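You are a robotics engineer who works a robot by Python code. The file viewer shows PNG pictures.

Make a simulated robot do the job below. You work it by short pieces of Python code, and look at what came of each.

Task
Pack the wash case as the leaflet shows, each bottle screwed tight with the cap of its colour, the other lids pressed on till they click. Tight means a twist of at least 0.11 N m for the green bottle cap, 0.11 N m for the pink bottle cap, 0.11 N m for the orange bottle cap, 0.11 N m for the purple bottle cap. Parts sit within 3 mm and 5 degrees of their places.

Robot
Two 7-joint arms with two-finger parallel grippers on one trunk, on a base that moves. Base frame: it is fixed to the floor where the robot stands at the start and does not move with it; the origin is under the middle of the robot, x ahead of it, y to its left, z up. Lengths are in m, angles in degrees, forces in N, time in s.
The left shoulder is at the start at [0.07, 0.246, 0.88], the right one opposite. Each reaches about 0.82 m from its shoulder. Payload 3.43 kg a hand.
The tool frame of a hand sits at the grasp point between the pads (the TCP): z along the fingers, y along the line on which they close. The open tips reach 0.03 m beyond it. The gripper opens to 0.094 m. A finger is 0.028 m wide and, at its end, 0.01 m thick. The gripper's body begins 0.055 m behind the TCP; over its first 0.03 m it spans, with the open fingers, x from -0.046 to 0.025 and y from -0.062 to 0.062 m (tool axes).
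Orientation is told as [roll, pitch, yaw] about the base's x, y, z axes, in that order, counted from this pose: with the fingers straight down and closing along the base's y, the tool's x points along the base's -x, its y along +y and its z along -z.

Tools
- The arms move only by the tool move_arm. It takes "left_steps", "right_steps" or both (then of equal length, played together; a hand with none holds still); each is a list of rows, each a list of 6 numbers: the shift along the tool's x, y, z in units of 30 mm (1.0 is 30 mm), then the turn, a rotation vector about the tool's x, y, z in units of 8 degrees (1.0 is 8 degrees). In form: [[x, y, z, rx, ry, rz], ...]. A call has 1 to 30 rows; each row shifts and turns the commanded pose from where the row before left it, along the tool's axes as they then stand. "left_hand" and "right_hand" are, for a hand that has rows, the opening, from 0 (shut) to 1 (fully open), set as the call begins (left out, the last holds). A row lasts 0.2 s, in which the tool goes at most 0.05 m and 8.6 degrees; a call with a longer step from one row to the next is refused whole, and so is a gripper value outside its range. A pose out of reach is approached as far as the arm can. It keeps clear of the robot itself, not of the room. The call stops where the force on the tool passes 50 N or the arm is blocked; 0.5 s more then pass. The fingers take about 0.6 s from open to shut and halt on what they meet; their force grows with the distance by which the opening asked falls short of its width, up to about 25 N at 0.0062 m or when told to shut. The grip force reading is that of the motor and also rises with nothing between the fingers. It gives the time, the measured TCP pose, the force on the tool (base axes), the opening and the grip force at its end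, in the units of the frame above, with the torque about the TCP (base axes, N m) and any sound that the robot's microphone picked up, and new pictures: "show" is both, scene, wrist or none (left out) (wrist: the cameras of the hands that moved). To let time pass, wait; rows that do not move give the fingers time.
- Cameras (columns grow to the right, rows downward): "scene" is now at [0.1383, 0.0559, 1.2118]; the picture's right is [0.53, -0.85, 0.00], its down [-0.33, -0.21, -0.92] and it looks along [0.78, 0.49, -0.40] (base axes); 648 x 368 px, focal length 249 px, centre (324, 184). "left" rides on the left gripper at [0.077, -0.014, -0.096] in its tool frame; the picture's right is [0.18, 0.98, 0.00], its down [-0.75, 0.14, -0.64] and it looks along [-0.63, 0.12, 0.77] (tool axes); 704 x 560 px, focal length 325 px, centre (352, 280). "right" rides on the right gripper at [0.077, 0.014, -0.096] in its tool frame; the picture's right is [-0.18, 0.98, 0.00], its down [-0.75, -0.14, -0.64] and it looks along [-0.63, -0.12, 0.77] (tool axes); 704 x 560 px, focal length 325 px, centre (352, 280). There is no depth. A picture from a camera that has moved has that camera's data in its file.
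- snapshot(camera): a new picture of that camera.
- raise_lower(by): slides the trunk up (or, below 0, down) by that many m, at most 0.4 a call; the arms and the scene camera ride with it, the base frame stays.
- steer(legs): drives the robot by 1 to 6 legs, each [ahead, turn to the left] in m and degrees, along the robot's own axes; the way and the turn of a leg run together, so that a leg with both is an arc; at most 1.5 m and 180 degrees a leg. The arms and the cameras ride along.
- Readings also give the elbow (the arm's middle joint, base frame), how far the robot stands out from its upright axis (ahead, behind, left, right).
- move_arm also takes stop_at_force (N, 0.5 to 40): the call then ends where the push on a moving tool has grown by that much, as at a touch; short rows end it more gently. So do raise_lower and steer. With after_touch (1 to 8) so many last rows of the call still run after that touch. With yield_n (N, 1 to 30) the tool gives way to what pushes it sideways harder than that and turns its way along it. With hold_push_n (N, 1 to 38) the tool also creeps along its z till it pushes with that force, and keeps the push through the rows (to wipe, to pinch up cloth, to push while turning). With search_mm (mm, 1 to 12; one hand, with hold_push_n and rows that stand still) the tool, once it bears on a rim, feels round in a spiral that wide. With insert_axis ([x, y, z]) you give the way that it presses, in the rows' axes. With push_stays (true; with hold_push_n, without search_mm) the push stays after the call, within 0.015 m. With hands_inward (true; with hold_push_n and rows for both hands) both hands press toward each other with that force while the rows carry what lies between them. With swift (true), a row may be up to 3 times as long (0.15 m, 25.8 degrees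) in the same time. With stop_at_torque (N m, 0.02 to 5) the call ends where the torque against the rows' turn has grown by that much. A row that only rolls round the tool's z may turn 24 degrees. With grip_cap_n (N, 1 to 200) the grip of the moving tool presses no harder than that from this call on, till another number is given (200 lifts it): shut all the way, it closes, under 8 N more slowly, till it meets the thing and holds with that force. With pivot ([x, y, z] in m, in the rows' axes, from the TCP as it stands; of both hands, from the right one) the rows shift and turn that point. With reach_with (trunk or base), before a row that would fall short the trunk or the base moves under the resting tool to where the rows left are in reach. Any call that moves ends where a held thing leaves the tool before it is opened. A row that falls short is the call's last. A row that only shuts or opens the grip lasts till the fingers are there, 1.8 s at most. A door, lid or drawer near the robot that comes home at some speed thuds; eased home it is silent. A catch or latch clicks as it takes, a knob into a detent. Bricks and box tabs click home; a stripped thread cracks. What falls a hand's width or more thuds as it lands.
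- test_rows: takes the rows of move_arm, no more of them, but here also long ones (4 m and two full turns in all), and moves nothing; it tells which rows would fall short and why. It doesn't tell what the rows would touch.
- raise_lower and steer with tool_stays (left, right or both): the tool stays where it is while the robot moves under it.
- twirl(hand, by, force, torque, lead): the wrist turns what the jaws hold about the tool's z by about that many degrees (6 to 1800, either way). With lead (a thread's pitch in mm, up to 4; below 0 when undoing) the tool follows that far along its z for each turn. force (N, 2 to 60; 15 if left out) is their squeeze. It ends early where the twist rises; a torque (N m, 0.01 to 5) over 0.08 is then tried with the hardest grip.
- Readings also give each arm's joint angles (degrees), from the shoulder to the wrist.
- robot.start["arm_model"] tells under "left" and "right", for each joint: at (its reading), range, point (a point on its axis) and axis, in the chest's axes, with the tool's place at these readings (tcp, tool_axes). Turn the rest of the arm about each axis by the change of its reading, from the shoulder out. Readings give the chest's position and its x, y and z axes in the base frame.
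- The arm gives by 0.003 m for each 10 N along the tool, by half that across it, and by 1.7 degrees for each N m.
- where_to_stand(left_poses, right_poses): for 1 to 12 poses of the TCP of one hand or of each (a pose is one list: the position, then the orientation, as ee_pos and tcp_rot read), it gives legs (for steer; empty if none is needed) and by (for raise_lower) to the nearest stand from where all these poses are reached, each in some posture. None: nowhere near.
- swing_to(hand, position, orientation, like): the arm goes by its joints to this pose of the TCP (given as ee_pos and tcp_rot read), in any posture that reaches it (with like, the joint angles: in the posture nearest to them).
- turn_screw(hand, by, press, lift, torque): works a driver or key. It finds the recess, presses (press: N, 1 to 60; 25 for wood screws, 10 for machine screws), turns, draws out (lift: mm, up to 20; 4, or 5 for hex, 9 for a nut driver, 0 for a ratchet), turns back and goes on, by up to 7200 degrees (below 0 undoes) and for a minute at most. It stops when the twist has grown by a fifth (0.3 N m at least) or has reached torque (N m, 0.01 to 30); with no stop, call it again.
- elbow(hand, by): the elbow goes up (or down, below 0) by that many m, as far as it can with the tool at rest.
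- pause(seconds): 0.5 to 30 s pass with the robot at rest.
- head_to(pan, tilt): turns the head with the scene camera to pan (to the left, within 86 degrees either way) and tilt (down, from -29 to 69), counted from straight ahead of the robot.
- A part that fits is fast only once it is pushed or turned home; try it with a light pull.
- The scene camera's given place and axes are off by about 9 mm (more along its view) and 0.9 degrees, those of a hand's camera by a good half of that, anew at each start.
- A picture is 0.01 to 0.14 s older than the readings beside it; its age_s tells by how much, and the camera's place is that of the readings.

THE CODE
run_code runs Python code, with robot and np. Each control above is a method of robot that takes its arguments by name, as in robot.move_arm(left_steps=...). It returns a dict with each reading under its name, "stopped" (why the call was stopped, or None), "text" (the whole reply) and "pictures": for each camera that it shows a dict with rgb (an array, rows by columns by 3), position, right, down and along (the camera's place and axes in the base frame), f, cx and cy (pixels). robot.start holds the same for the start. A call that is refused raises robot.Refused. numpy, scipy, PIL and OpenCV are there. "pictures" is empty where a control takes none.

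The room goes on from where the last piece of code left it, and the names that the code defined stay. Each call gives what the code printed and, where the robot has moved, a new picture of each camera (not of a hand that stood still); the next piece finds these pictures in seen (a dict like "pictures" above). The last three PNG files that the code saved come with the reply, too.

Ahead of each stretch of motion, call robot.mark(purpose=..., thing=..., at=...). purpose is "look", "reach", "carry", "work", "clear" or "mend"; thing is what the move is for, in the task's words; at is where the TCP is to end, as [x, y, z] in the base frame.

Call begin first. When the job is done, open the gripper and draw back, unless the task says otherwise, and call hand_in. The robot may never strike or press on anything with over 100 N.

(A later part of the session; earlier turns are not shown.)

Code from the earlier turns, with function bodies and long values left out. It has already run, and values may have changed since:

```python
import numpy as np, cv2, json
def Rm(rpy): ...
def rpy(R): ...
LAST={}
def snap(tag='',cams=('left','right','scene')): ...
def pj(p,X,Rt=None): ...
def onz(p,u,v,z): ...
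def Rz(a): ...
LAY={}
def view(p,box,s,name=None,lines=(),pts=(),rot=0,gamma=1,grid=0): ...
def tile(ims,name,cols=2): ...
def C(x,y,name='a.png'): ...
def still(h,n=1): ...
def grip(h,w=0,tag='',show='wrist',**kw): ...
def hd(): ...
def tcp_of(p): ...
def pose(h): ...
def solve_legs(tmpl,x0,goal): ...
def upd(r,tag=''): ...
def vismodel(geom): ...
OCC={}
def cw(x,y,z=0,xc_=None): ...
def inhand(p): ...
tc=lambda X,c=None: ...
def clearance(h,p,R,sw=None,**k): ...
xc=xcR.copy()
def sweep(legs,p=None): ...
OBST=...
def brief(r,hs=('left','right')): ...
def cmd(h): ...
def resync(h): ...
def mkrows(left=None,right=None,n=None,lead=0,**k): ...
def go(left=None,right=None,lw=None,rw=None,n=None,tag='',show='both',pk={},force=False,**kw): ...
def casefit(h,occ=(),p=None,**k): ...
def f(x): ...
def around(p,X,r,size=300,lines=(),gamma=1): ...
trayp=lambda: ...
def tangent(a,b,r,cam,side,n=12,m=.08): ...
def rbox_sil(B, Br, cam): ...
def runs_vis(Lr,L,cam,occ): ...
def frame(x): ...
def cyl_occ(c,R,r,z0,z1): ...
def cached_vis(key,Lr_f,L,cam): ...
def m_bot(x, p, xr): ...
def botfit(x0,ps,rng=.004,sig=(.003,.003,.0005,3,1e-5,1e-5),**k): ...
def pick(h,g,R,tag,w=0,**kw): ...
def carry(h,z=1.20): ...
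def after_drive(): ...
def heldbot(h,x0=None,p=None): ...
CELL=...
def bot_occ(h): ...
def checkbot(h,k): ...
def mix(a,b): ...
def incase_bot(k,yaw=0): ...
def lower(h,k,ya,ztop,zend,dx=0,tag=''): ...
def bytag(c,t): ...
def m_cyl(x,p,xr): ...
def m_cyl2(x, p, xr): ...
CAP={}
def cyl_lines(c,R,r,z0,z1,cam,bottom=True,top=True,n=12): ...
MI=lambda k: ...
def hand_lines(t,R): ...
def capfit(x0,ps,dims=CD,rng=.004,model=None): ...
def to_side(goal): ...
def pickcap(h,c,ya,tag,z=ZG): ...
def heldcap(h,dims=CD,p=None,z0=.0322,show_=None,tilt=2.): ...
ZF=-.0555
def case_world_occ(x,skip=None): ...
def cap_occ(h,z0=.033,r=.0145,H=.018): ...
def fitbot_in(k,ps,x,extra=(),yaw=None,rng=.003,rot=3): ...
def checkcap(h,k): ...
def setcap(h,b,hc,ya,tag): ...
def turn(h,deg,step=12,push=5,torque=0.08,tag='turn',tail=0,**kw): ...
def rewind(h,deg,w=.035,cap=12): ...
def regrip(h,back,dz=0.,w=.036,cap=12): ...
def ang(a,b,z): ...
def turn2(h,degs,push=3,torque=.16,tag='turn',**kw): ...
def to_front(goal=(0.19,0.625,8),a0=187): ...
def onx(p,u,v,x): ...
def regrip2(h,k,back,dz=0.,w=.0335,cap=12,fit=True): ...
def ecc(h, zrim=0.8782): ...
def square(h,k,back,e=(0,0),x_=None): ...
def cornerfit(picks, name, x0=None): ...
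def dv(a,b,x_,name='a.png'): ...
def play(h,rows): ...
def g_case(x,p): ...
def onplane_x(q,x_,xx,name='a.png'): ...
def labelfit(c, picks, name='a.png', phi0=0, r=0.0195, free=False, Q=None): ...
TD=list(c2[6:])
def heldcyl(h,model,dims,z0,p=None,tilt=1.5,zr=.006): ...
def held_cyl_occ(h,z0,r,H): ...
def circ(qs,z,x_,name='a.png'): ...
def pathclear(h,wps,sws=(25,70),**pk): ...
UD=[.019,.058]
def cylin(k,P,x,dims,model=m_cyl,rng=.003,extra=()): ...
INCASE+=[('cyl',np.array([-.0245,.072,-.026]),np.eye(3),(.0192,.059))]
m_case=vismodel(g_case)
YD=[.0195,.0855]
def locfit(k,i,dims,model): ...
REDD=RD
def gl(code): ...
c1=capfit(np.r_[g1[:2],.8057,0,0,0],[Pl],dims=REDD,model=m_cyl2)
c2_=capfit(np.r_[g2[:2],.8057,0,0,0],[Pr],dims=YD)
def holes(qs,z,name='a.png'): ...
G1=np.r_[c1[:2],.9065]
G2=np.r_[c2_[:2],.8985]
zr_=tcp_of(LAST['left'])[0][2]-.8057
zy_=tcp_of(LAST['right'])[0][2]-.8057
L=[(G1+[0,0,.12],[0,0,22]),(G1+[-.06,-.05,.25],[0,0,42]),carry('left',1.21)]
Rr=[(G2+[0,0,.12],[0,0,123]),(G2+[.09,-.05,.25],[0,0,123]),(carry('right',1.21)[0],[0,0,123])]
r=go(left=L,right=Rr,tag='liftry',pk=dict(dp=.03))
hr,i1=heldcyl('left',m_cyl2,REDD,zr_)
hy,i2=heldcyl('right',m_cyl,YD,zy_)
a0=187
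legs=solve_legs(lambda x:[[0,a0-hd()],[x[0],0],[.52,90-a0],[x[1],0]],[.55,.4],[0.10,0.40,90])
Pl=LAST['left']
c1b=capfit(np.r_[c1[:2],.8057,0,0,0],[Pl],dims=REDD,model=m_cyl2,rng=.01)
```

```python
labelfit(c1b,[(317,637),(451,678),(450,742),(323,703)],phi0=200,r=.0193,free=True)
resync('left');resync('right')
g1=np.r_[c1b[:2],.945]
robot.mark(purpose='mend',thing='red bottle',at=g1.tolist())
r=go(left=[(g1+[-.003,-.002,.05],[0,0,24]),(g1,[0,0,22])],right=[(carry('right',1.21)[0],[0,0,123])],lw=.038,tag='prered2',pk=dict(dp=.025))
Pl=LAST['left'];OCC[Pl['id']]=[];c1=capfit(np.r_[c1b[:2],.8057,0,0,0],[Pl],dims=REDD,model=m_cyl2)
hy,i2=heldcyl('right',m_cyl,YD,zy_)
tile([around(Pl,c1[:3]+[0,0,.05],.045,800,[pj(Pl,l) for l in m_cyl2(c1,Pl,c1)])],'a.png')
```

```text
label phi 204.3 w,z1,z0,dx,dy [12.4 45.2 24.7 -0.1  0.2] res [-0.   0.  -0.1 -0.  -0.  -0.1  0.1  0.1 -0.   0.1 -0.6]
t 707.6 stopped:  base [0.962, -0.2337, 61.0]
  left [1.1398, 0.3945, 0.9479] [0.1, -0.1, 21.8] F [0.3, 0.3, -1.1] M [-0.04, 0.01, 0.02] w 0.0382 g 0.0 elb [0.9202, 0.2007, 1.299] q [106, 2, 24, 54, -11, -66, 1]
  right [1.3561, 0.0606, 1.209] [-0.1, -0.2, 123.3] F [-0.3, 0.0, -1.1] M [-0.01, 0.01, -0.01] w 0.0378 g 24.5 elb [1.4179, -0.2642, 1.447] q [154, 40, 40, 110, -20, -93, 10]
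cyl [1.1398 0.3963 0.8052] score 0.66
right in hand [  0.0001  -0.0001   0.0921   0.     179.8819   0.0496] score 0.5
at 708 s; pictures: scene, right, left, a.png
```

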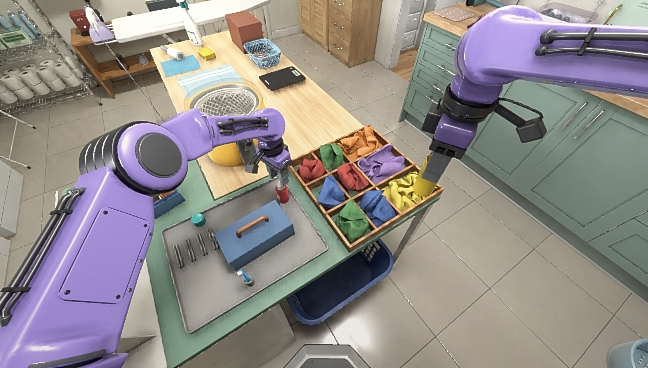

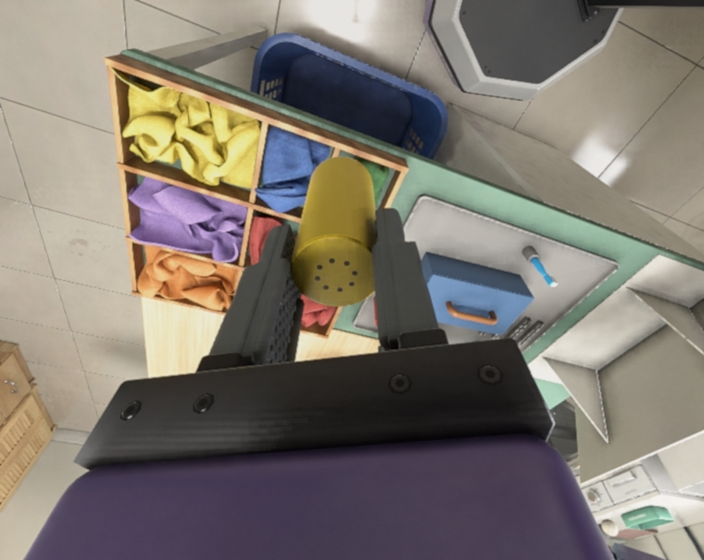

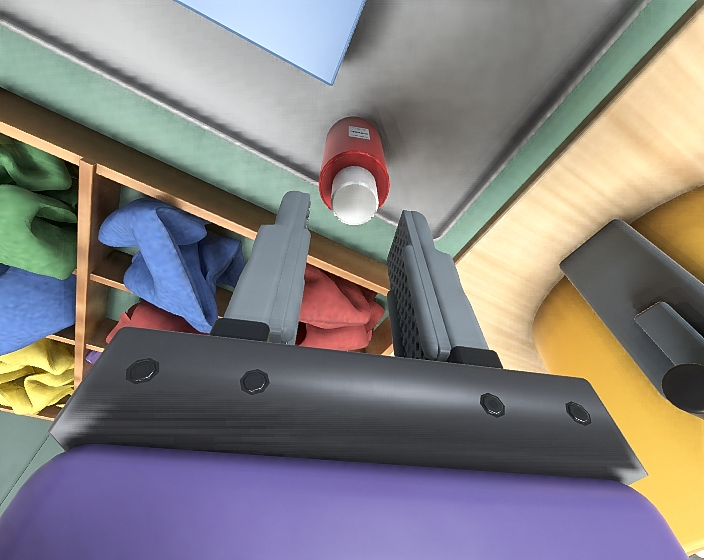

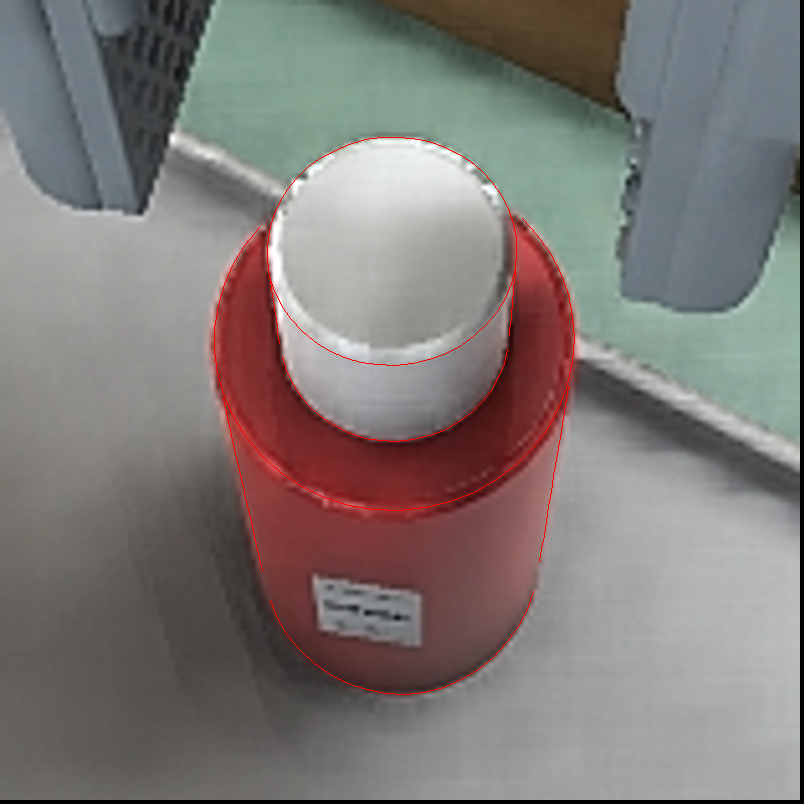

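```python
lr=labelfit(c1,[(313,575),(422,593),(420,646),(319,631)],phi0=200,r=.0193,free=True)
G1=np.r_[c1[:2],.9048]
robot.mark(purpose='mend',thing='red bottle',at=G1.tolist())
r=go(left=[(G1+[0,0,.025],[0,0,23]),(G1,[0,0,23])],tag='atred2',show='wrist',pk=dict(dp=.008,blend=.008),stop_at_force=4)
r=grip('left',0,'gripred2',grip_cap_n=200);zr_=tcp_of(LAST['left'])[0][2]-.8055
hr,i1=heldcyl('left',m_cyl2,REDD,zr_,zr=.002)
if .021<r['left_width']<.026:
    t,R=cmd('left');r=go(left=[(t+[0,0,.012],R)],tag='liftred2',show='wrist',pk=dict(dp=.004))
    hr2,i2=heldcyl('left',m_cyl2,REDD,zr_);tile([i1,i2],'a.png')
```

```text
label phi 203.9 w,z1,z0,dx,dy [12.2 45.4 24.7 -0.1  0.4] res [ 0.3 -0.1  0.2  0.  -0.3 -0.1 -0.3  0.2 -0.   0.2 -0.7]
t 709.8 stopped:  base [0.962, -0.2337, 61.0]
  left [1.1407, 0.3942, 0.9073] [-0.1, -0.1, 22.7] F [1.2, 0.9, -0.5] M [-0.03, -0.01, 0.02] w 0.0382 g 0.1 elb [0.9293, 0.1985, 1.2713] q [100, 1, 23, 50, -12, -64, 0]
t 710.4 stopped:  base [0.962, -0.2337, 61.0]
  left [1.141, 0.3943, 0.9071] [0.0, -0.1, 22.8] F [0.0, -0.9, -0.4] M [0.02, -0.01, 0.0] w 0.0229 g 24.6 elb [0.9283, 0.2002, 1.271] q [100, 1, 23, 50, -12, -64, 0]
  extra {'left_mean force': [0.08, -0.05, 0.13]}
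left in hand [  0.0002   0.001    0.1032  -0.     179.5935   0.6425] score 0.34
t 711.8 stopped:  base [0.962, -0.2337, 61.0]
  left [1.1393, 0.3939, 0.9175] [0.0, -0.1, 22.8] F [0.2, 0.3, -0.5] M [0.01, -0.01, -0.02] w 0.0229 g 24.2 elb [0.9273, 0.2017, 1.2812] q [102, 2, 24, 52, -12, -64, 0]
left in hand [  0.0005   0.0012   0.1028   0.     179.4614   0.7649] score 0.36
at 712 s; pictures: scene, left, a.png
```

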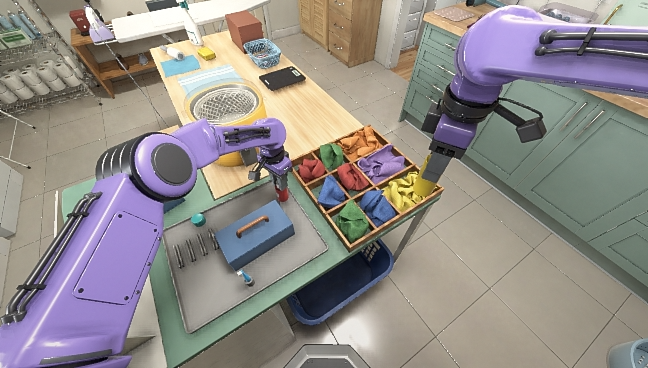

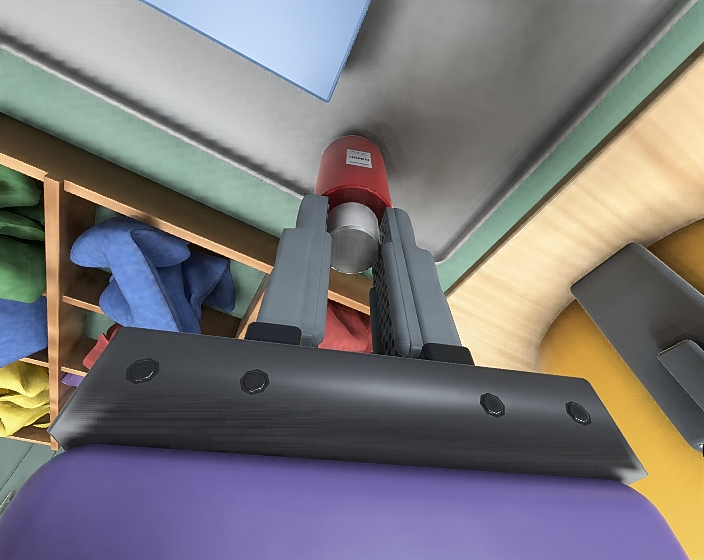

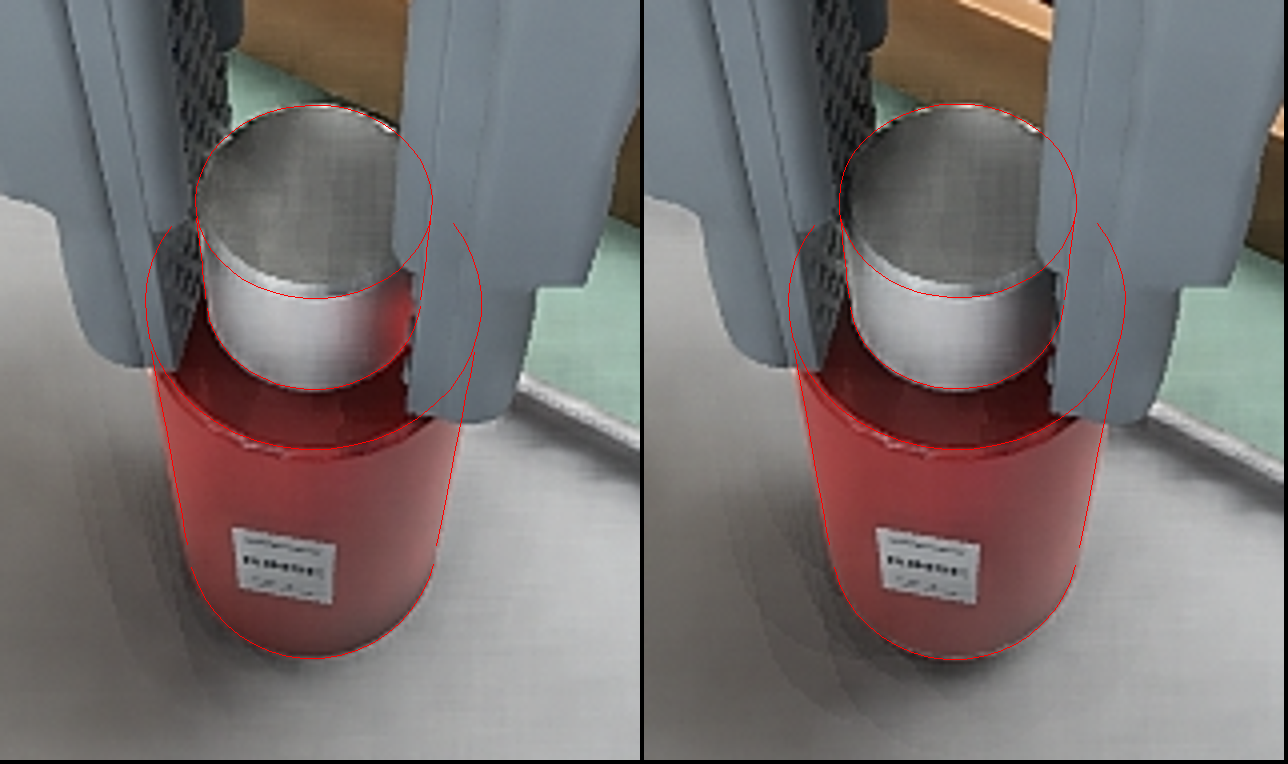

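```python
robot.mark(purpose='carry',thing='red bottle',at=carry('left',1.21)[0].tolist())
L=[(G1+[0,0,.13],[0,0,23]),(G1+[-.06,-.05,.25],[0,0,42]),carry('left',1.21)]
r=go(left=L,tag='liftred3',pk=dict(dp=.018));assert not r['stopped']
hr,i1=heldcyl('left',m_cyl2,REDD,zr_);tile([i1],'a.png')
```

```text
t 717.0 stopped:  base [0.962, -0.2337, 61.0]
  left [0.9883, 0.2654, 1.2093] [-0.1, -0.3, 61.0] F [-0.7, -0.8, -0.9] M [-0.02, -0.02, -0.02] w 0.0229 g 24.8 elb [0.7514, 0.0528, 1.5131] q [170, 17, 14, 110, 0, -76, 43]
left in hand [ -0.0001   0.0011   0.1042   0.     179.7112   0.8521] score 0.37
at 717 s; pictures: scene, left, a.png
```

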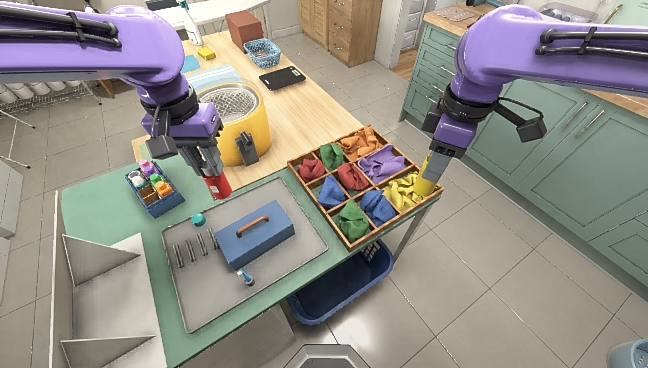

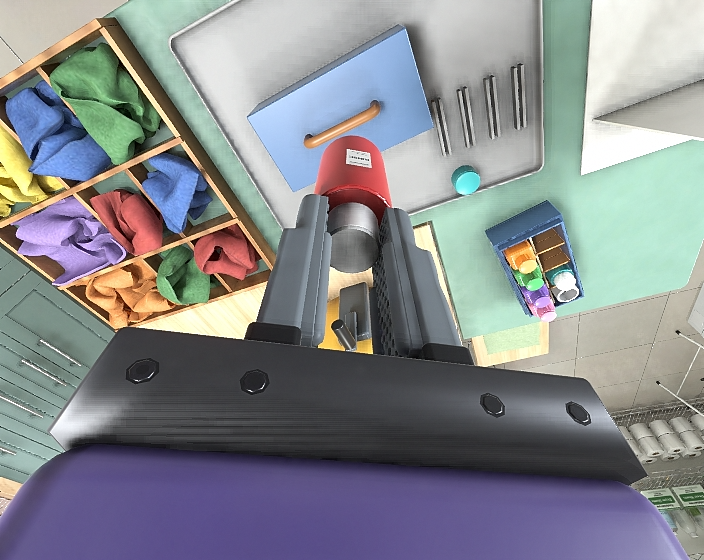

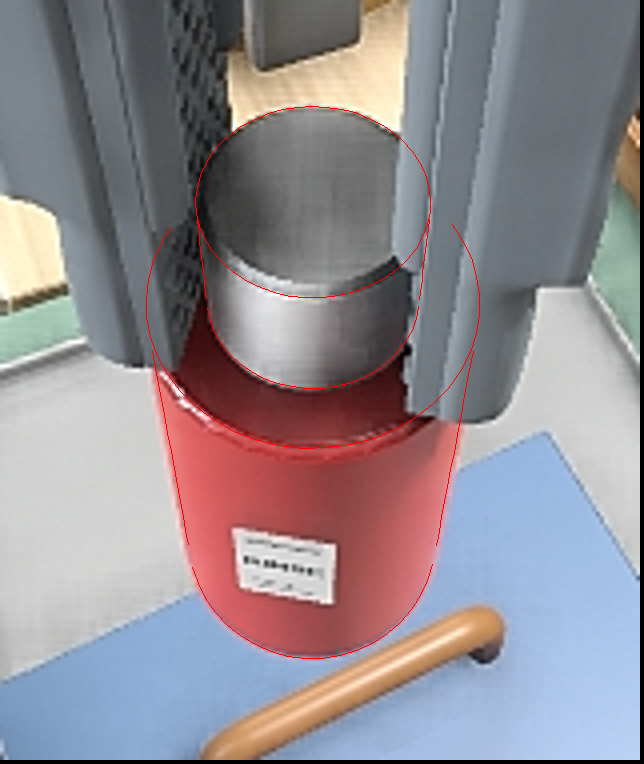

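```python
print('orange ref',clearance('right',cw(*CELL['orange'],.054),[0,0,206],sw=72,base=(.1916,.6312,3.9),z=1.208)[:2])
for base in((.19,.632,4),(.19,.632,9),(.18,.66,5),(.17,.68,5),(.17,.68,0)):
    print(base,[(c[0],c[1],c[3][3],c[4]) for c in[clearance(h,cw(*CELL[k],z),[0,0,y_],sw=sw,base=base) for h,k,y_,sw,z in(('left','red',15,20,.048),('right','yellow',196,60,.039),('right','yellow',196,75,.039))]],np.linalg.norm(OBST-base[:2],axis=1).min().round(3))
```

```text
orange ref (np.float64(0.049), 'fore')
(0.19, 0.632, 4) [(np.float64(0.065), 'cam', np.float64(56.0), np.float64(0.0)), (np.float64(0.042), 'fore', np.float64(76.0), np.float64(0.0)), (np.float64(0.032), 'fore', np.float64(76.0), np.float64(0.0))] 0.322
(0.19, 0.632, 9) [(np.float64(0.065), 'cam', np.float64(47.0), np.float64(0.62)), (np.float64(0.046), 'fore', np.float64(83.0), np.float64(0.0)), (np.float64(0.036), 'fore', np.float64(83.0), np.float64(0.0))] 0.322
(0.18, 0.66, 5) [(np.float64(0.065), 'cam', np.float64(44.0), np.float64(0.55)), (np.float64(0.041), 'fore', np.float64(77.0), np.float64(0.0)), (np.float64(0.031), 'fore', np.float64(77.0), np.float64(0.0))] 0.316
(0.17, 0.68, 5) [(np.float64(0.065), 'cam', np.float64(36.0), np.float64(1.34)), (np.float64(0.039), 'fore', np.float64(76.0), np.float64(0.0)), (np.float64(0.029), 'fore', np.float64(76.0), np.float64(0.0))] 0.315
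(0.17, 0.68, 0) [(np.float64(0.065), 'cam', np.float64(44.0), np.float64(0.08)), (np.float64(0.036), 'fore', np.float64(68.0), np.float64(0.0)), (np.float64(0.025), 'fore', np.float64(68.0), np.float64(0.0))] 0.315
at 717 s; pictures: none, as the robot has not moved
```

```python
robot.mark(purpose='carry',thing='red bottle and yellow shaker',at=[0.749,0.574,0.96])
r=to_front((.19,.63,4));after_drive()
hr,i1=heldcyl('left',m_cyl2,REDD,zr_);hy,i2=heldcyl('right',m_cyl,YD,zy_);tile([i1,i2],'a.png')
OCC[LAST['left']['id']]=held_cyl_occ('left',.103,.02,.09);OCC[LAST['right']['id']]=held_cyl_occ('right',.092,.02,.086);x=casefit('left',held_cyl_occ('left',.103,.02,.09))
print(pose('left')[0],pose('right')[0],rpy(pose('right')[1]))
```

```text
legs [[0.0, 126.0], [0.521, 0.0], [0.52, -97.0], [0.392, 0.0]] clear 0.311 [1.05  0.065] ymin -0.299 boiler 0.07
t 732.0 stopped:  base [0.1063, 0.405, 89.2]
  extra {'cut short': 'leg 3'}
['cut short: leg 3']
legs [[0.139, 0.0], [0.131, -85.2]] clear 0.323 [0.455 0.815] ymin 0.412 boiler 0.789
t 737.4 stopped:  base [0.1913, 0.6287, 5.2]
left in hand [  0.0001   0.0003   0.1041  -0.     180.1165   0.6477] score 0.36
right in hand [ -0.0001  -0.0001   0.0923   0.     179.8737   0.1061] score 0.47
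case [ 0.752   0.6504  0.8596 15.7005] score 0.79 tcp in case [-67.3609 265.3029 351.0053] cmd [-66.9416 265.2581 350.9423] rot rel [  0.0566  -0.0302 -10.3903]
[0.6154 0.8876 1.2106] [0.6549 0.4699 1.2097] [ 0.0112 -0.1922 67.6534]
at 737 s; pictures: scene, right, left, a.png
```

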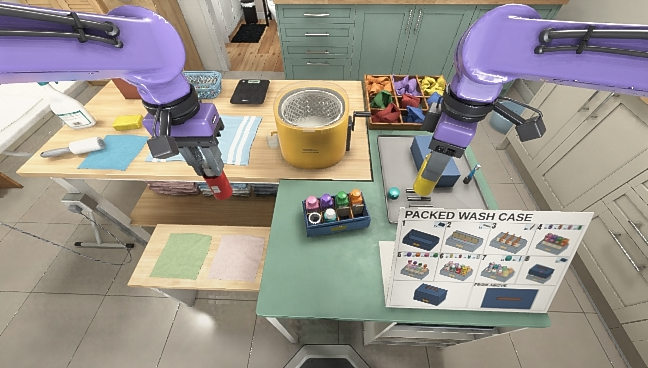

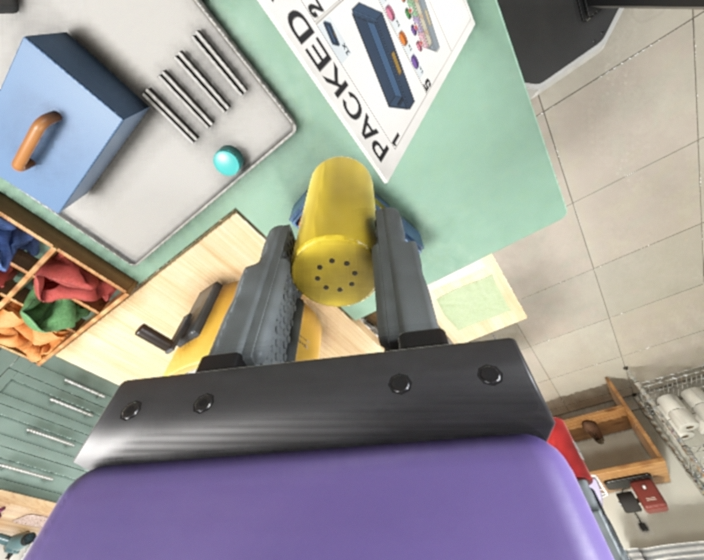

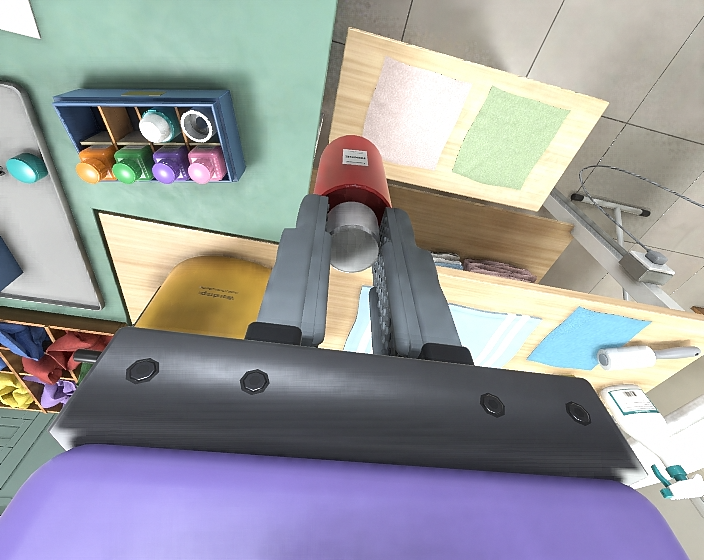

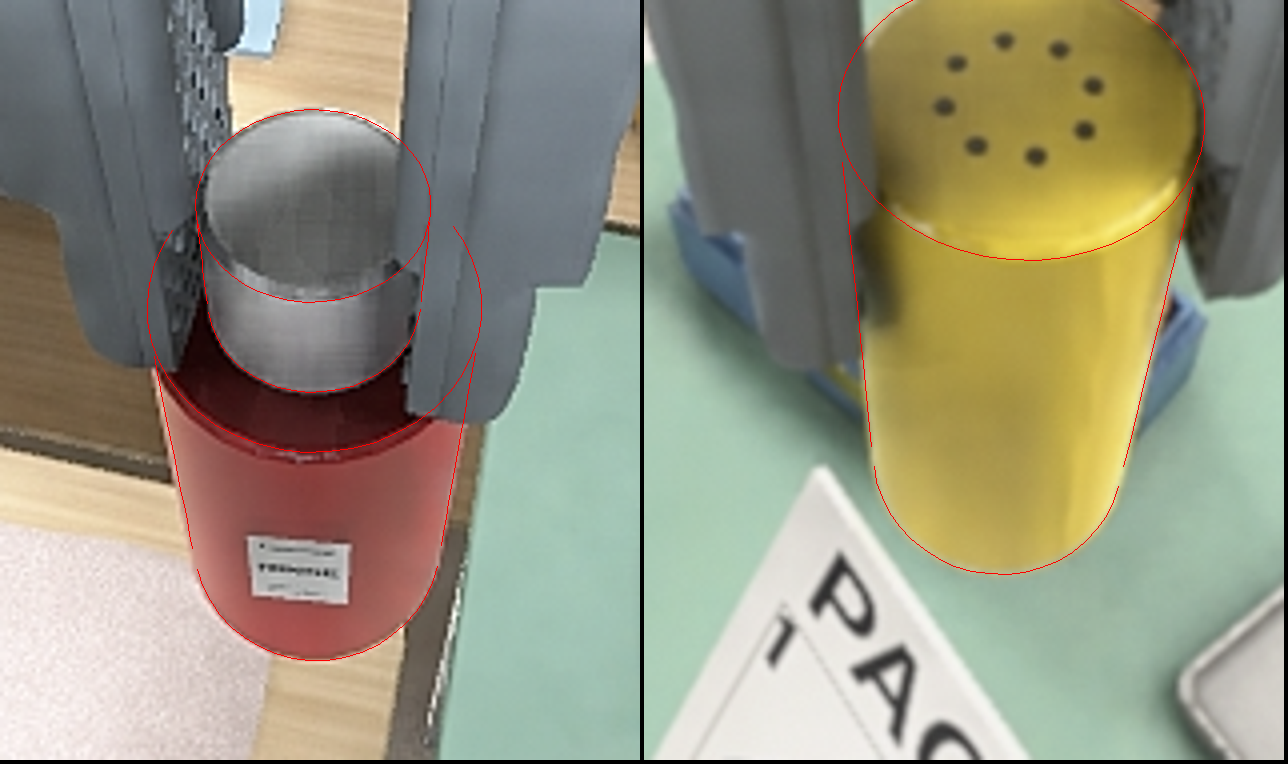

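```python
xc[:4]=[.7522,.6502,.8597,15.7]
Q=inhand(LAST['right'])
c_,m_=holes([(1003,41),(1059,49),(1093,86),(1084,130),(1036,156),(976,146),(944,106),(956,63)],.0923-.0855)
# in the tool frame the label is the hole nearest to -x; the tool's z points down, so a turn in it is clockwise
dl=(m_+22.5)%45-22.5;ya=xc[3]+180+dl;print('in-hand',dl,'yaw',ya)
hv=cw(*CELL['yellow'],.092+.012)
Rr=[(np.r_[.755,.55,1.16],[0,0,125]),(hv+[.003,0,.07],[0,0,180]),(hv,[0,0,ya])]
pathclear('right',Rr,sws=(45,72))
robot.mark(purpose='carry',thing='yellow shaker',at=hv.tolist())
r=go(right=Rr,tag='hoveryellow');assert not r['stopped']
P=LAST['right'];t,R=tcp_of(P)
hy,im=heldcyl('right',m_cyl,YD,zy_);x=casefit('right',held_cyl_occ('right',.092,.02,.086))
print('bottom in case',tc(t+R@hy[:3],x)*1e3,'leaflet',clearance('right',t,R)[:3])
tile([im,view(P,(130,60,480,340),2.2,None,[pj(P,l) for l in m_case(x,P,x)],rot=180,gamma=.8)],'a.png')
```

```text
holes centre [-0.0015 -0.0003  0.0068] angle mod 45 0.2
in-hand 0.1507281129768998 yaw 195.8507281129769
[(0.183, 'hand'), (0.169, 'hand'), (0.157, 'hand'), (0.151, 'hand'), (0.137, 'hand'), (0.108, 'hand'), (0.085, 'hand'), (0.07, 'hand'), (0.068, 'hand')]
t 741.6 stopped:  base [0.1913, 0.6287, 5.2]
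  right [0.7491, 0.5762, 0.9641] [0.2, 0.0, -164.2] F [-0.5, 0.7, -0.6] M [0.0, 0.01, 0.0] w 0.0378 g 24.9 elb [0.5624, 0.3165, 1.2634] q [96, 25, 67, 82, -58, -83, -112]
right in hand [  0.0001   0.0001   0.0923   0.     179.8872   0.2131] score 0.48
case [ 0.7517  0.6513  0.8599 15.7629] score 0.55 tcp in case [-23.4902 -71.9741 103.9686] cmd [-23.7727 -72.8234 103.8516] rot rel [   0.1939    0.1207 -179.9265]
bottom in case [-23.2171 -72.3365  11.6886] leaflet (np.float64(0.069), 'hand', 71)
at 742 s; pictures: scene, right, a.png
```

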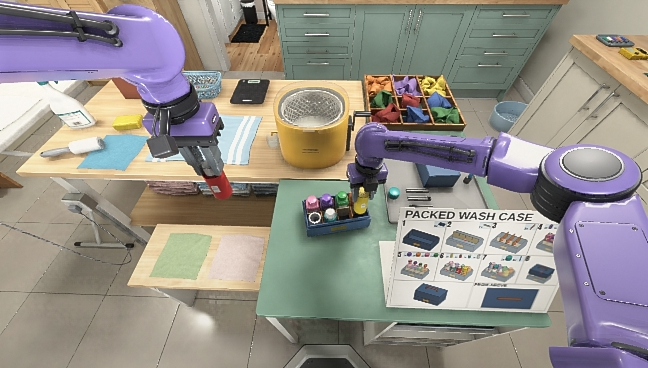

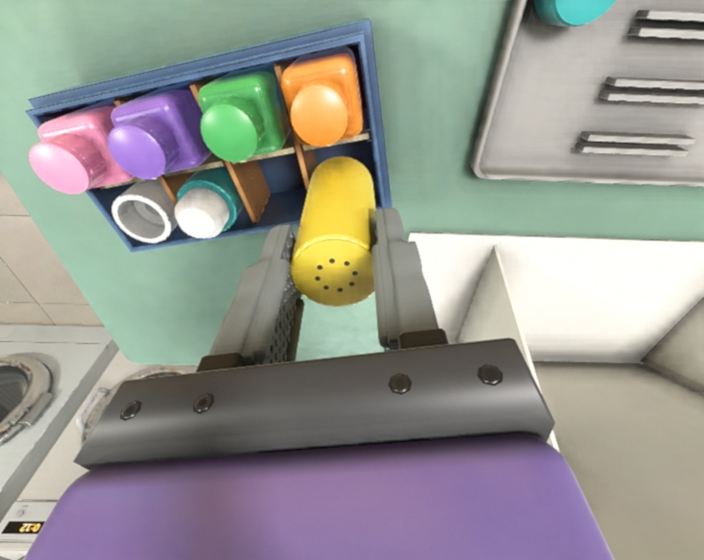

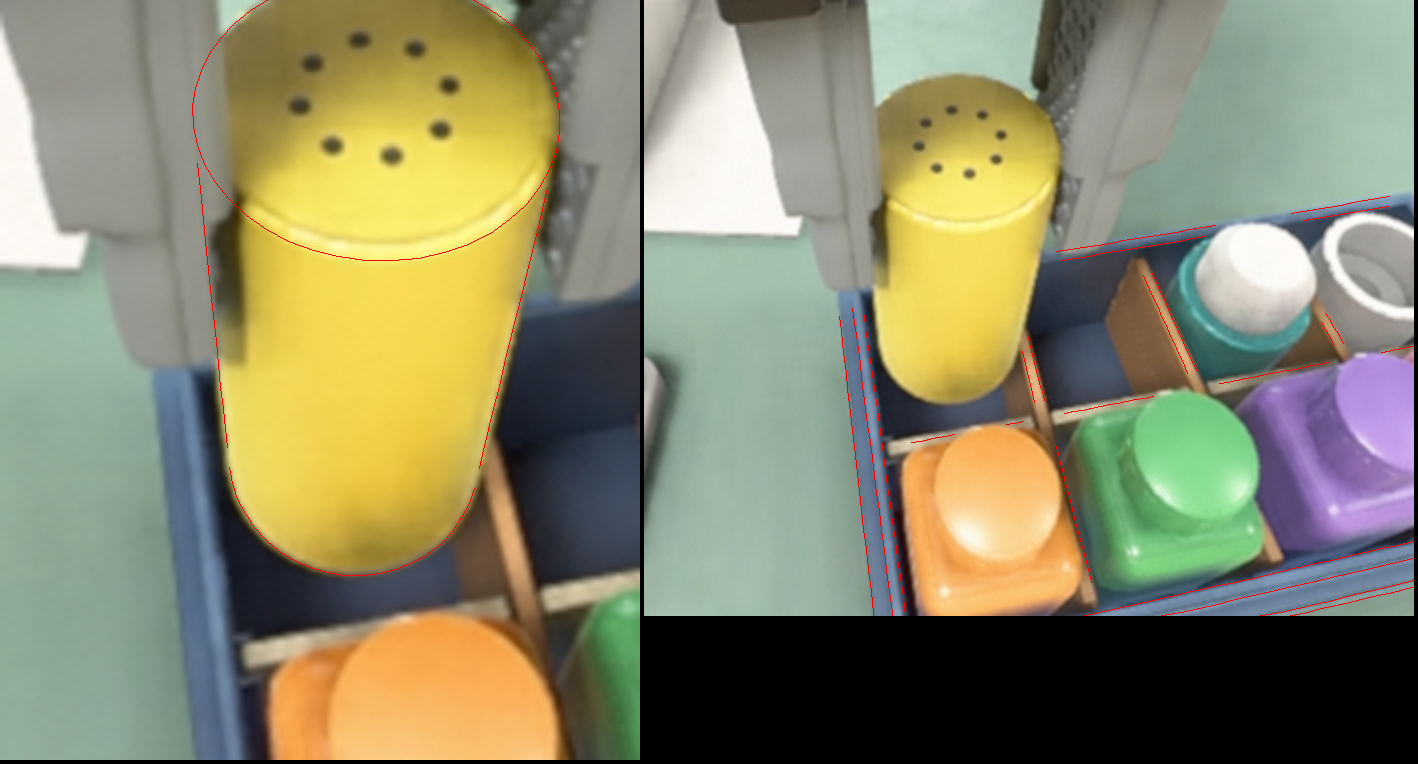

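```python
snap('lookyellow',('left','scene'));X=t+R@[0,0,.046];n_=Rz(xc[3])@[-1,0,0];u_=Rz(xc[3])@[0,1,0];o_=t+R@[0,0,.0923]+n_*.0197
box=[o_+u_*s*.006+[0,0,z] for s,z in((-1,.0565),(1,.0565),(1,.037),(-1,.037),(-1,.0565))]
tile([around(LAST[c],X,.05,600,[pj(LAST[c],np.array(box))]) for c in('left','scene')],'a.png')
```

```text
at 742 s; pictures: a.png
```

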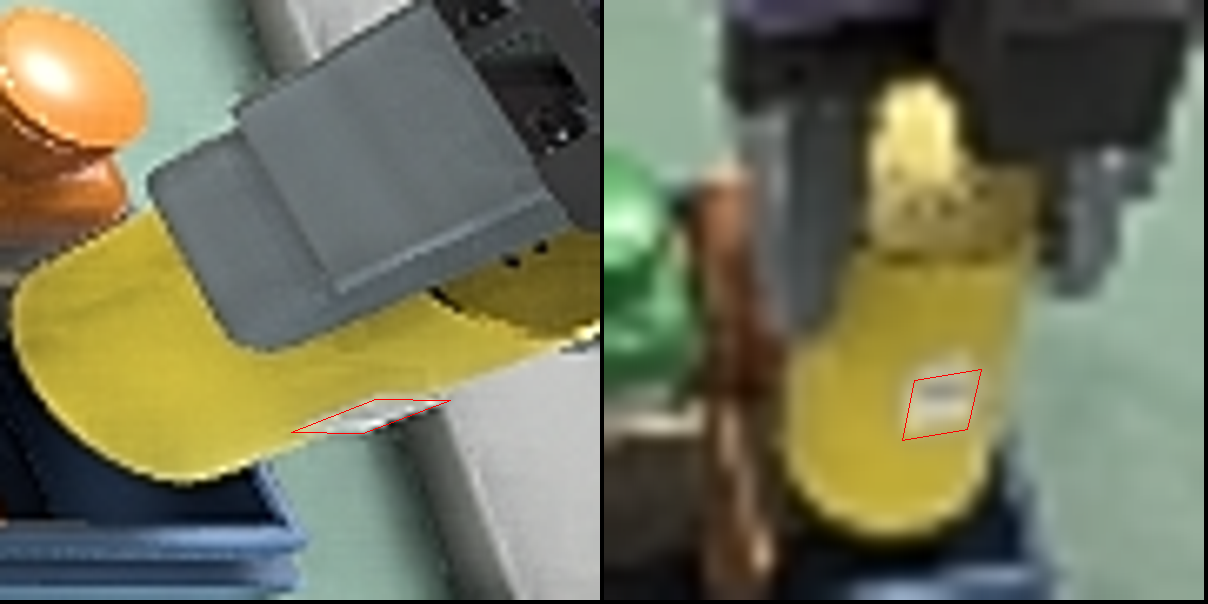

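```python
xm=mix(xc,x);R=Rm([0,0,ya])
W=[(cw(-.0242,-.0718,.088,xm),R),(cw(-.0242,-.0718,.032,xm),R)]
robot.mark(purpose='carry',thing='yellow shaker',at=cw(-.024,-.072,.038,xm).tolist())
r=go(right=W,tag='insyellow',stop_at_force=3.5,pk=dict(dp=.005,blend=0))
P=LAST['right'];t,R=tcp_of(P);x=casefit('right',held_cyl_occ('right',.092,.02,.086));print('leaflet',clearance('right',t,R)[:3])
view(P,(60,20,480,340),3,'a.png',[pj(P,l) for l in m_case(x,P,x)],rot=180,gamma=.8)
```

```text
t 745.4 stopped: stopped in row 16 (right hand): the force on the tool changed by as much as was asked; the base [0.1913, 0.6287, 5.2]
  right [0.7486, 0.5772, 0.8971] [0.1, -0.1, -164.2] F [-0.6, 0.0, 0.0] M [0.01, 0.04, -0.01] w 0.0378 g 24.9 elb [0.5675, 0.3317, 1.227] q [89, 22, 65, 77, -63, -76, -115]
case [ 0.7526  0.6521  0.8595 15.6434] score 0.47 tcp in case [-24.049  -71.715   38.3921] cmd [-24.3503 -72.081   38.4041] rot rel [   0.0593   -0.0697 -179.8572]
leaflet (np.float64(0.036), 'fore', 71)
at 745 s; pictures: scene, right, a.png
```

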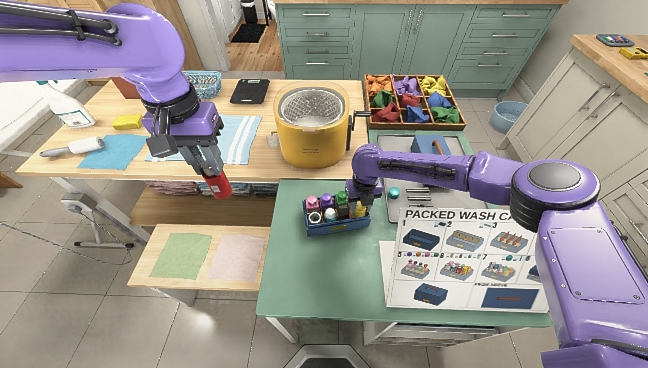

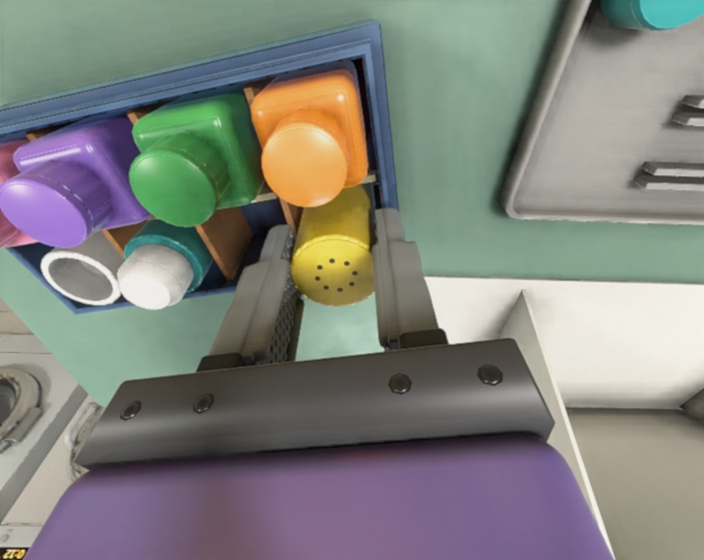

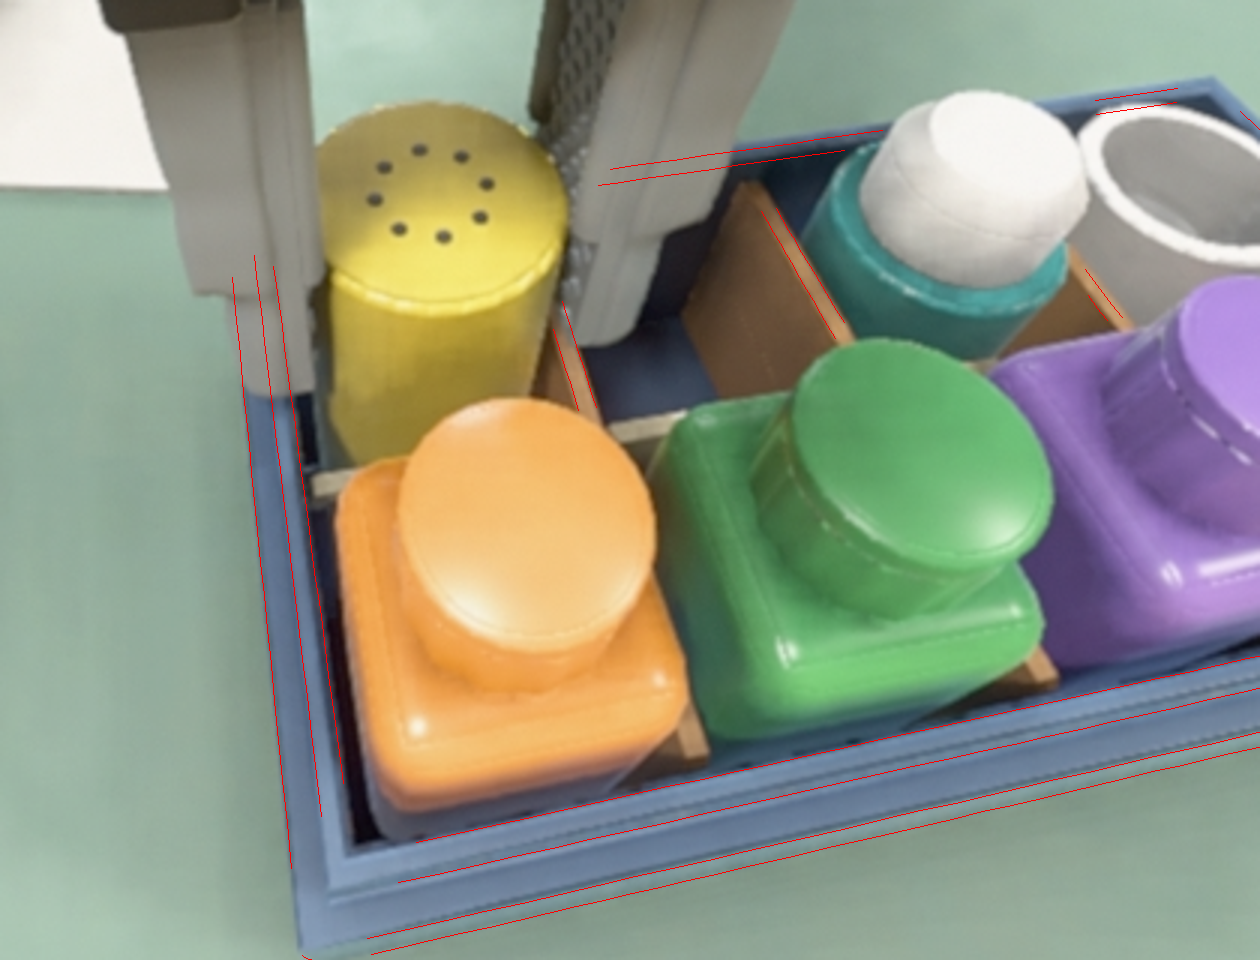

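```python
robot.mark(purpose='clear',thing='yellow shaker',at=t.tolist())
grip('right',.047,'openyellow',show='none')
INCASE+=[('cyl',np.array([-.024,-.072,-.011]),np.eye(3),(.0197,.086))];m_case=vismodel(g_case);xc[:4]=[.7522,.6510,.8597,15.7]
t,R=cmd('right');g2=np.r_[CAP['teal'][:2],.90]
Rr=[(t+[0,0,.06],R),(np.r_[.83,.50,.975],[0,0,150]),(g2+[0,0,.035],[0,0,105]),(g2,[0,0,94])]
hv=cw(*CELL['red'],.103+.02);yr=11.
L=[(np.r_[.68,.74,1.13],[0,0,8]),(hv+[0,.005,.06],[0,0,yr]),(hv,[0,0,yr])]
pathclear('right',Rr,sws=(45,72));pathclear('left',L,sws=(15,30))
rows=mkrows(L,Rr,lead=-4,dp=.025);print(len(rows['left_steps']),np.round(np.linalg.norm((play('left',rows['left_steps'])-play('right',rows['right_steps']))[:,:2],axis=1),2))
print(robot.test_rows(**mkrows(None,Rr+[(np.r_[g2[:2],.847],)]))['text'])
robot.mark(purpose='carry',thing='red bottle',at=hv.tolist())
r=go(left=L,right=Rr,tag='hoverred',pk=dict(lead=-4,dp=.025));assert not r['stopped']
P=LAST['left'];t,R=tcp_of(P)
hr,im=heldcyl('left',m_cyl2,REDD,zr_);x=casefit('left',held_cyl_occ('left',.103,.02,.09))
print('bottom in case',tc(t+R@hr[:3],x)*1e3)
tile([im,view(P,(180,40,530,320),2.2,None,[pj(P,l) for l in m_case(x,P,x)],rot=180,gamma=.8)],'a.png')
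```

```text
t 745.9 stopped:  base [0.1914, 0.6287, 5.2]
  right [0.7493, 0.577, 0.8976] [0.1, 0.0, -164.2] F [0.1, -0.3, 0.6] M [0.0, 0.03, 0.0] w 0.0473 g 0.1 elb [0.5675, 0.3317, 1.227] q [89, 22, 64, 77, -64, -76, -115]
  extra {'right_mean force': [-0.01, 0.11, 0.11]}
[(0.035, 'fore'), (0.071, 'hand'), (0.082, 'hand'), (0.096, 'hand'), (0.103, 'fore'), (0.095, 'fore'), (0.086, 'fore'), (0.077, 'fore'), (0.051, 'fore')]
[(0.372, 'hand'), (0.326, 'hand'), (0.281, 'hand'), (0.238, 'hand'), (0.197, 'hand'), (0.159, 'hand'), (0.127, 'hand'), (0.093, 'cam'), (0.068, 'cam')]
22 [0.34 0.34 0.34 0.35 0.36 0.36 0.35 0.35 0.34 0.34 0.32 0.31 0.3  0.29 0.28 0.27 0.25 0.23 0.22 0.21 0.21 0.21]
every row is in reach
t 750.8 stopped:  base [0.1913, 0.6287, 5.2]
  left [0.7337, 0.6214, 0.9823] [-0.1, 0.0, 11.0] F [-0.1, 0.3, -1.4] M [0.01, 0.03, 0.03] w 0.0232 g 24.9 elb [0.5084, 0.8119, 1.3353] q [113, -15, 37, 63, -16, -67, 73]
  right [0.8599, 0.4495, 0.8986] [0.0, -0.2, 94.2] F [0.4, -0.7, 0.2] M [-0.01, 0.03, -0.01] w 0.0473 g 0.1 elb [0.5651, 0.3426, 1.218] q [88, 19, 55, 44, -43, -76, -48]
left in hand [  0.0002   0.0006   0.1048   0.     180.0288   1.0223] score 0.35
case [ 0.7523  0.6518  0.8597 15.6587] score 0.63 tcp in case [-25.9924 -24.5084 122.815 ] cmd [-24.8711 -24.8849 122.9308] rot rel [-0.0612 -0.0242 -4.7003]
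bottom in case [-26.0833 -24.0175  17.9781]
at 751 s; pictures: scene, right, left, a.png
```

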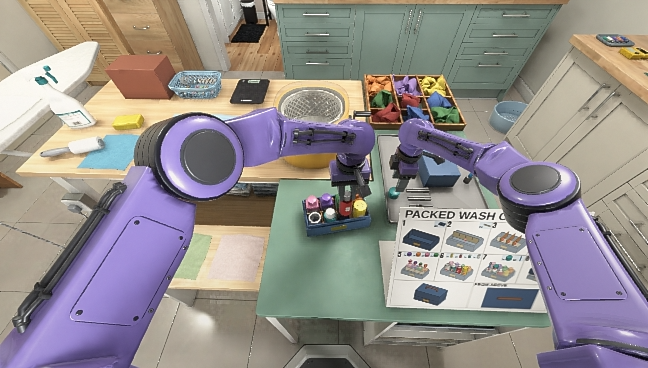

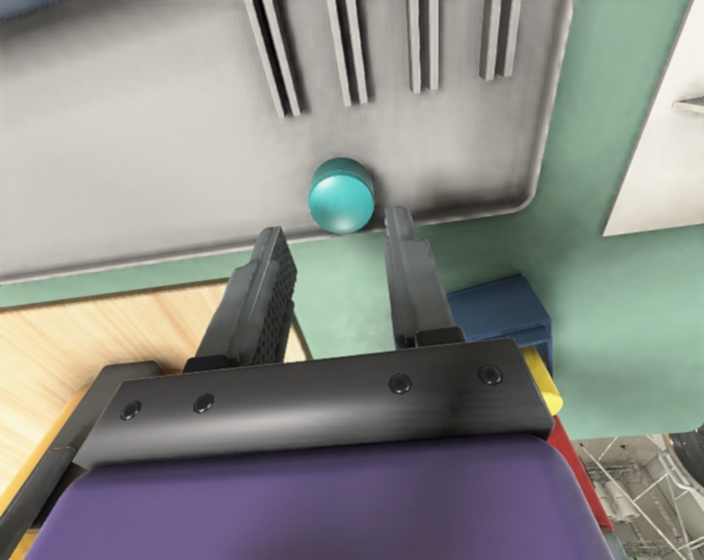

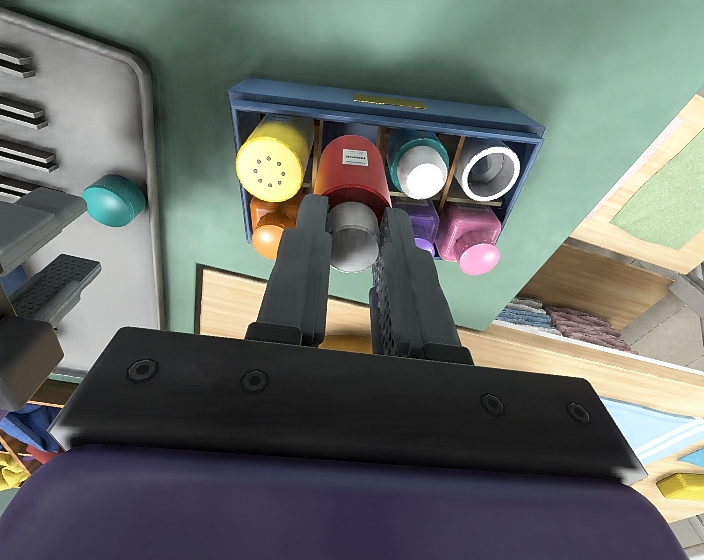

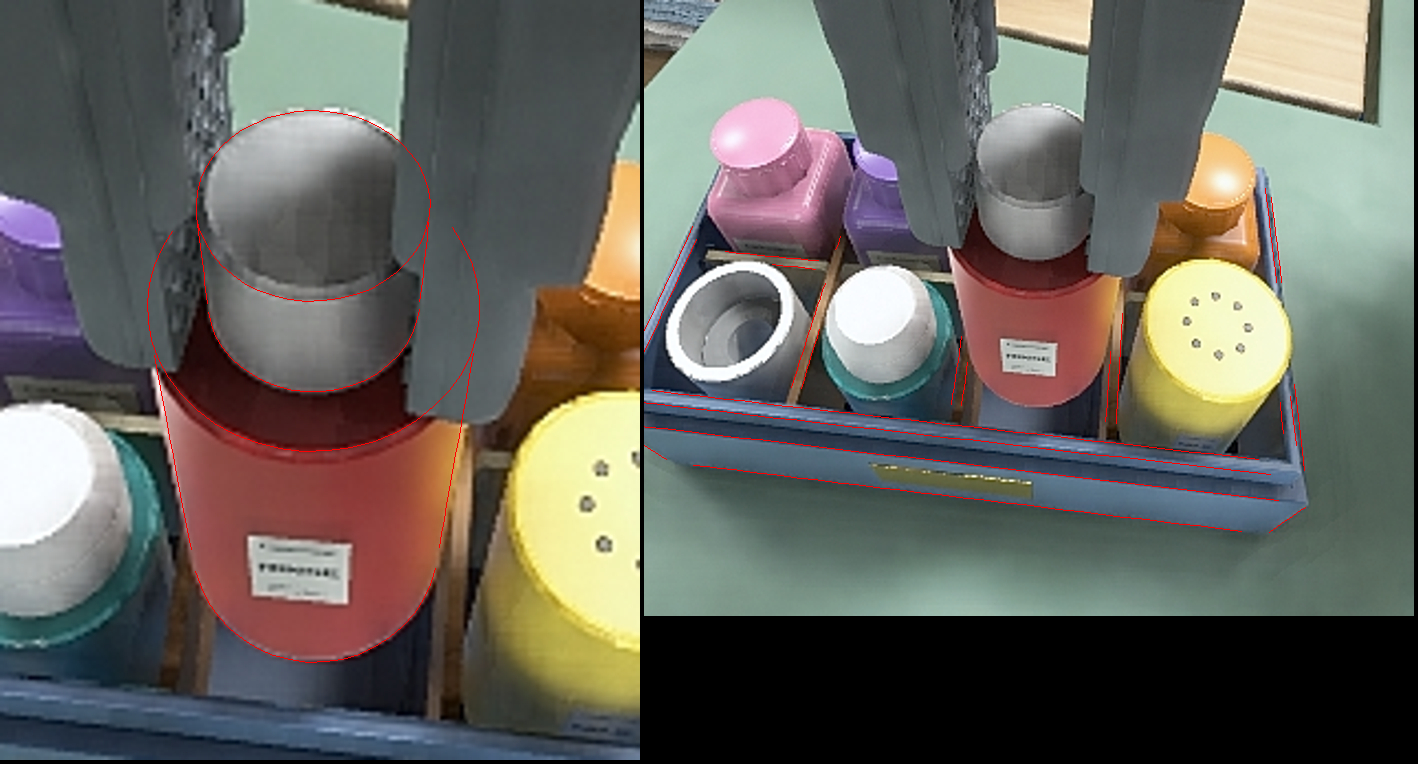

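```python
e_=LAY['a.png'][0];LAY['a.png'][0]=(*e_[:4],(P,*e_[4][1:]))
lr=labelfit(t+R@[.0003,.0004,.1035],[(247,535),(353,541),(348,605),(253,598)],phi0=195,r=.0193,free=True)
print('label rel case',lr[0]-x[3]-180)
ZF0=ZF;ZF=-.0540
cy_=cylin('yellow',P,x,YD,extra=held_cyl_occ('left',.103,.02,.09));ct=cylin('teal',P,x,TD,m_cyl2);cu=cylin('tube',P,x,UD)
holes([(1216,296),(1237,305),(1248,327),(1241,348),(1219,355),(1197,343),(1187,321),(1195,301)],cy_[2]+YD[1]);print((x[3]+180)%45)
Pr=LAST['right'];OCC[Pr['id']]=[];TC=[.0183,.0266];ctc=capfit(np.r_[CAP['teal'][:2],.8053,0,0,0],[Pr],dims=TC)
tile([around(Pr,ctc[:3]+[0,0,.013],.05,700,[pj(Pr,l) for l in m_cyl(ctc,Pr,ctc)])],'b.png')
```

```text
label phi 197.8 w,z1,z0,dx,dy [12.4 47.4 25.6 -0.1  0.5] res [ 0.2  0.1  0.2 -0.1 -0.3  0.1 -0.2 -0.1 -0.   0.2 -0.6]
label rel case 2.1295121517796645
cyl [0.7492 0.5766 0.8054] score 0.87
yellow rel cell mm [ 0.7007  0.4206 -0.2831]
cyl [0.7231 0.6664 0.8057] score 0.79
teal rel cell mm [-0.2242 -1.7181  0.0319]
cyl [0.7096 0.7137 0.8057] score 0.81
tube rel cell mm [-0.4926 -0.8992  0.004 ]
holes centre [0.75   0.5765 0.8909] angle mod 45 15.7
15.658730822450906
cyl [0.8589 0.4496 0.8048] score 0.61
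at 751 s; pictures: b.png
```

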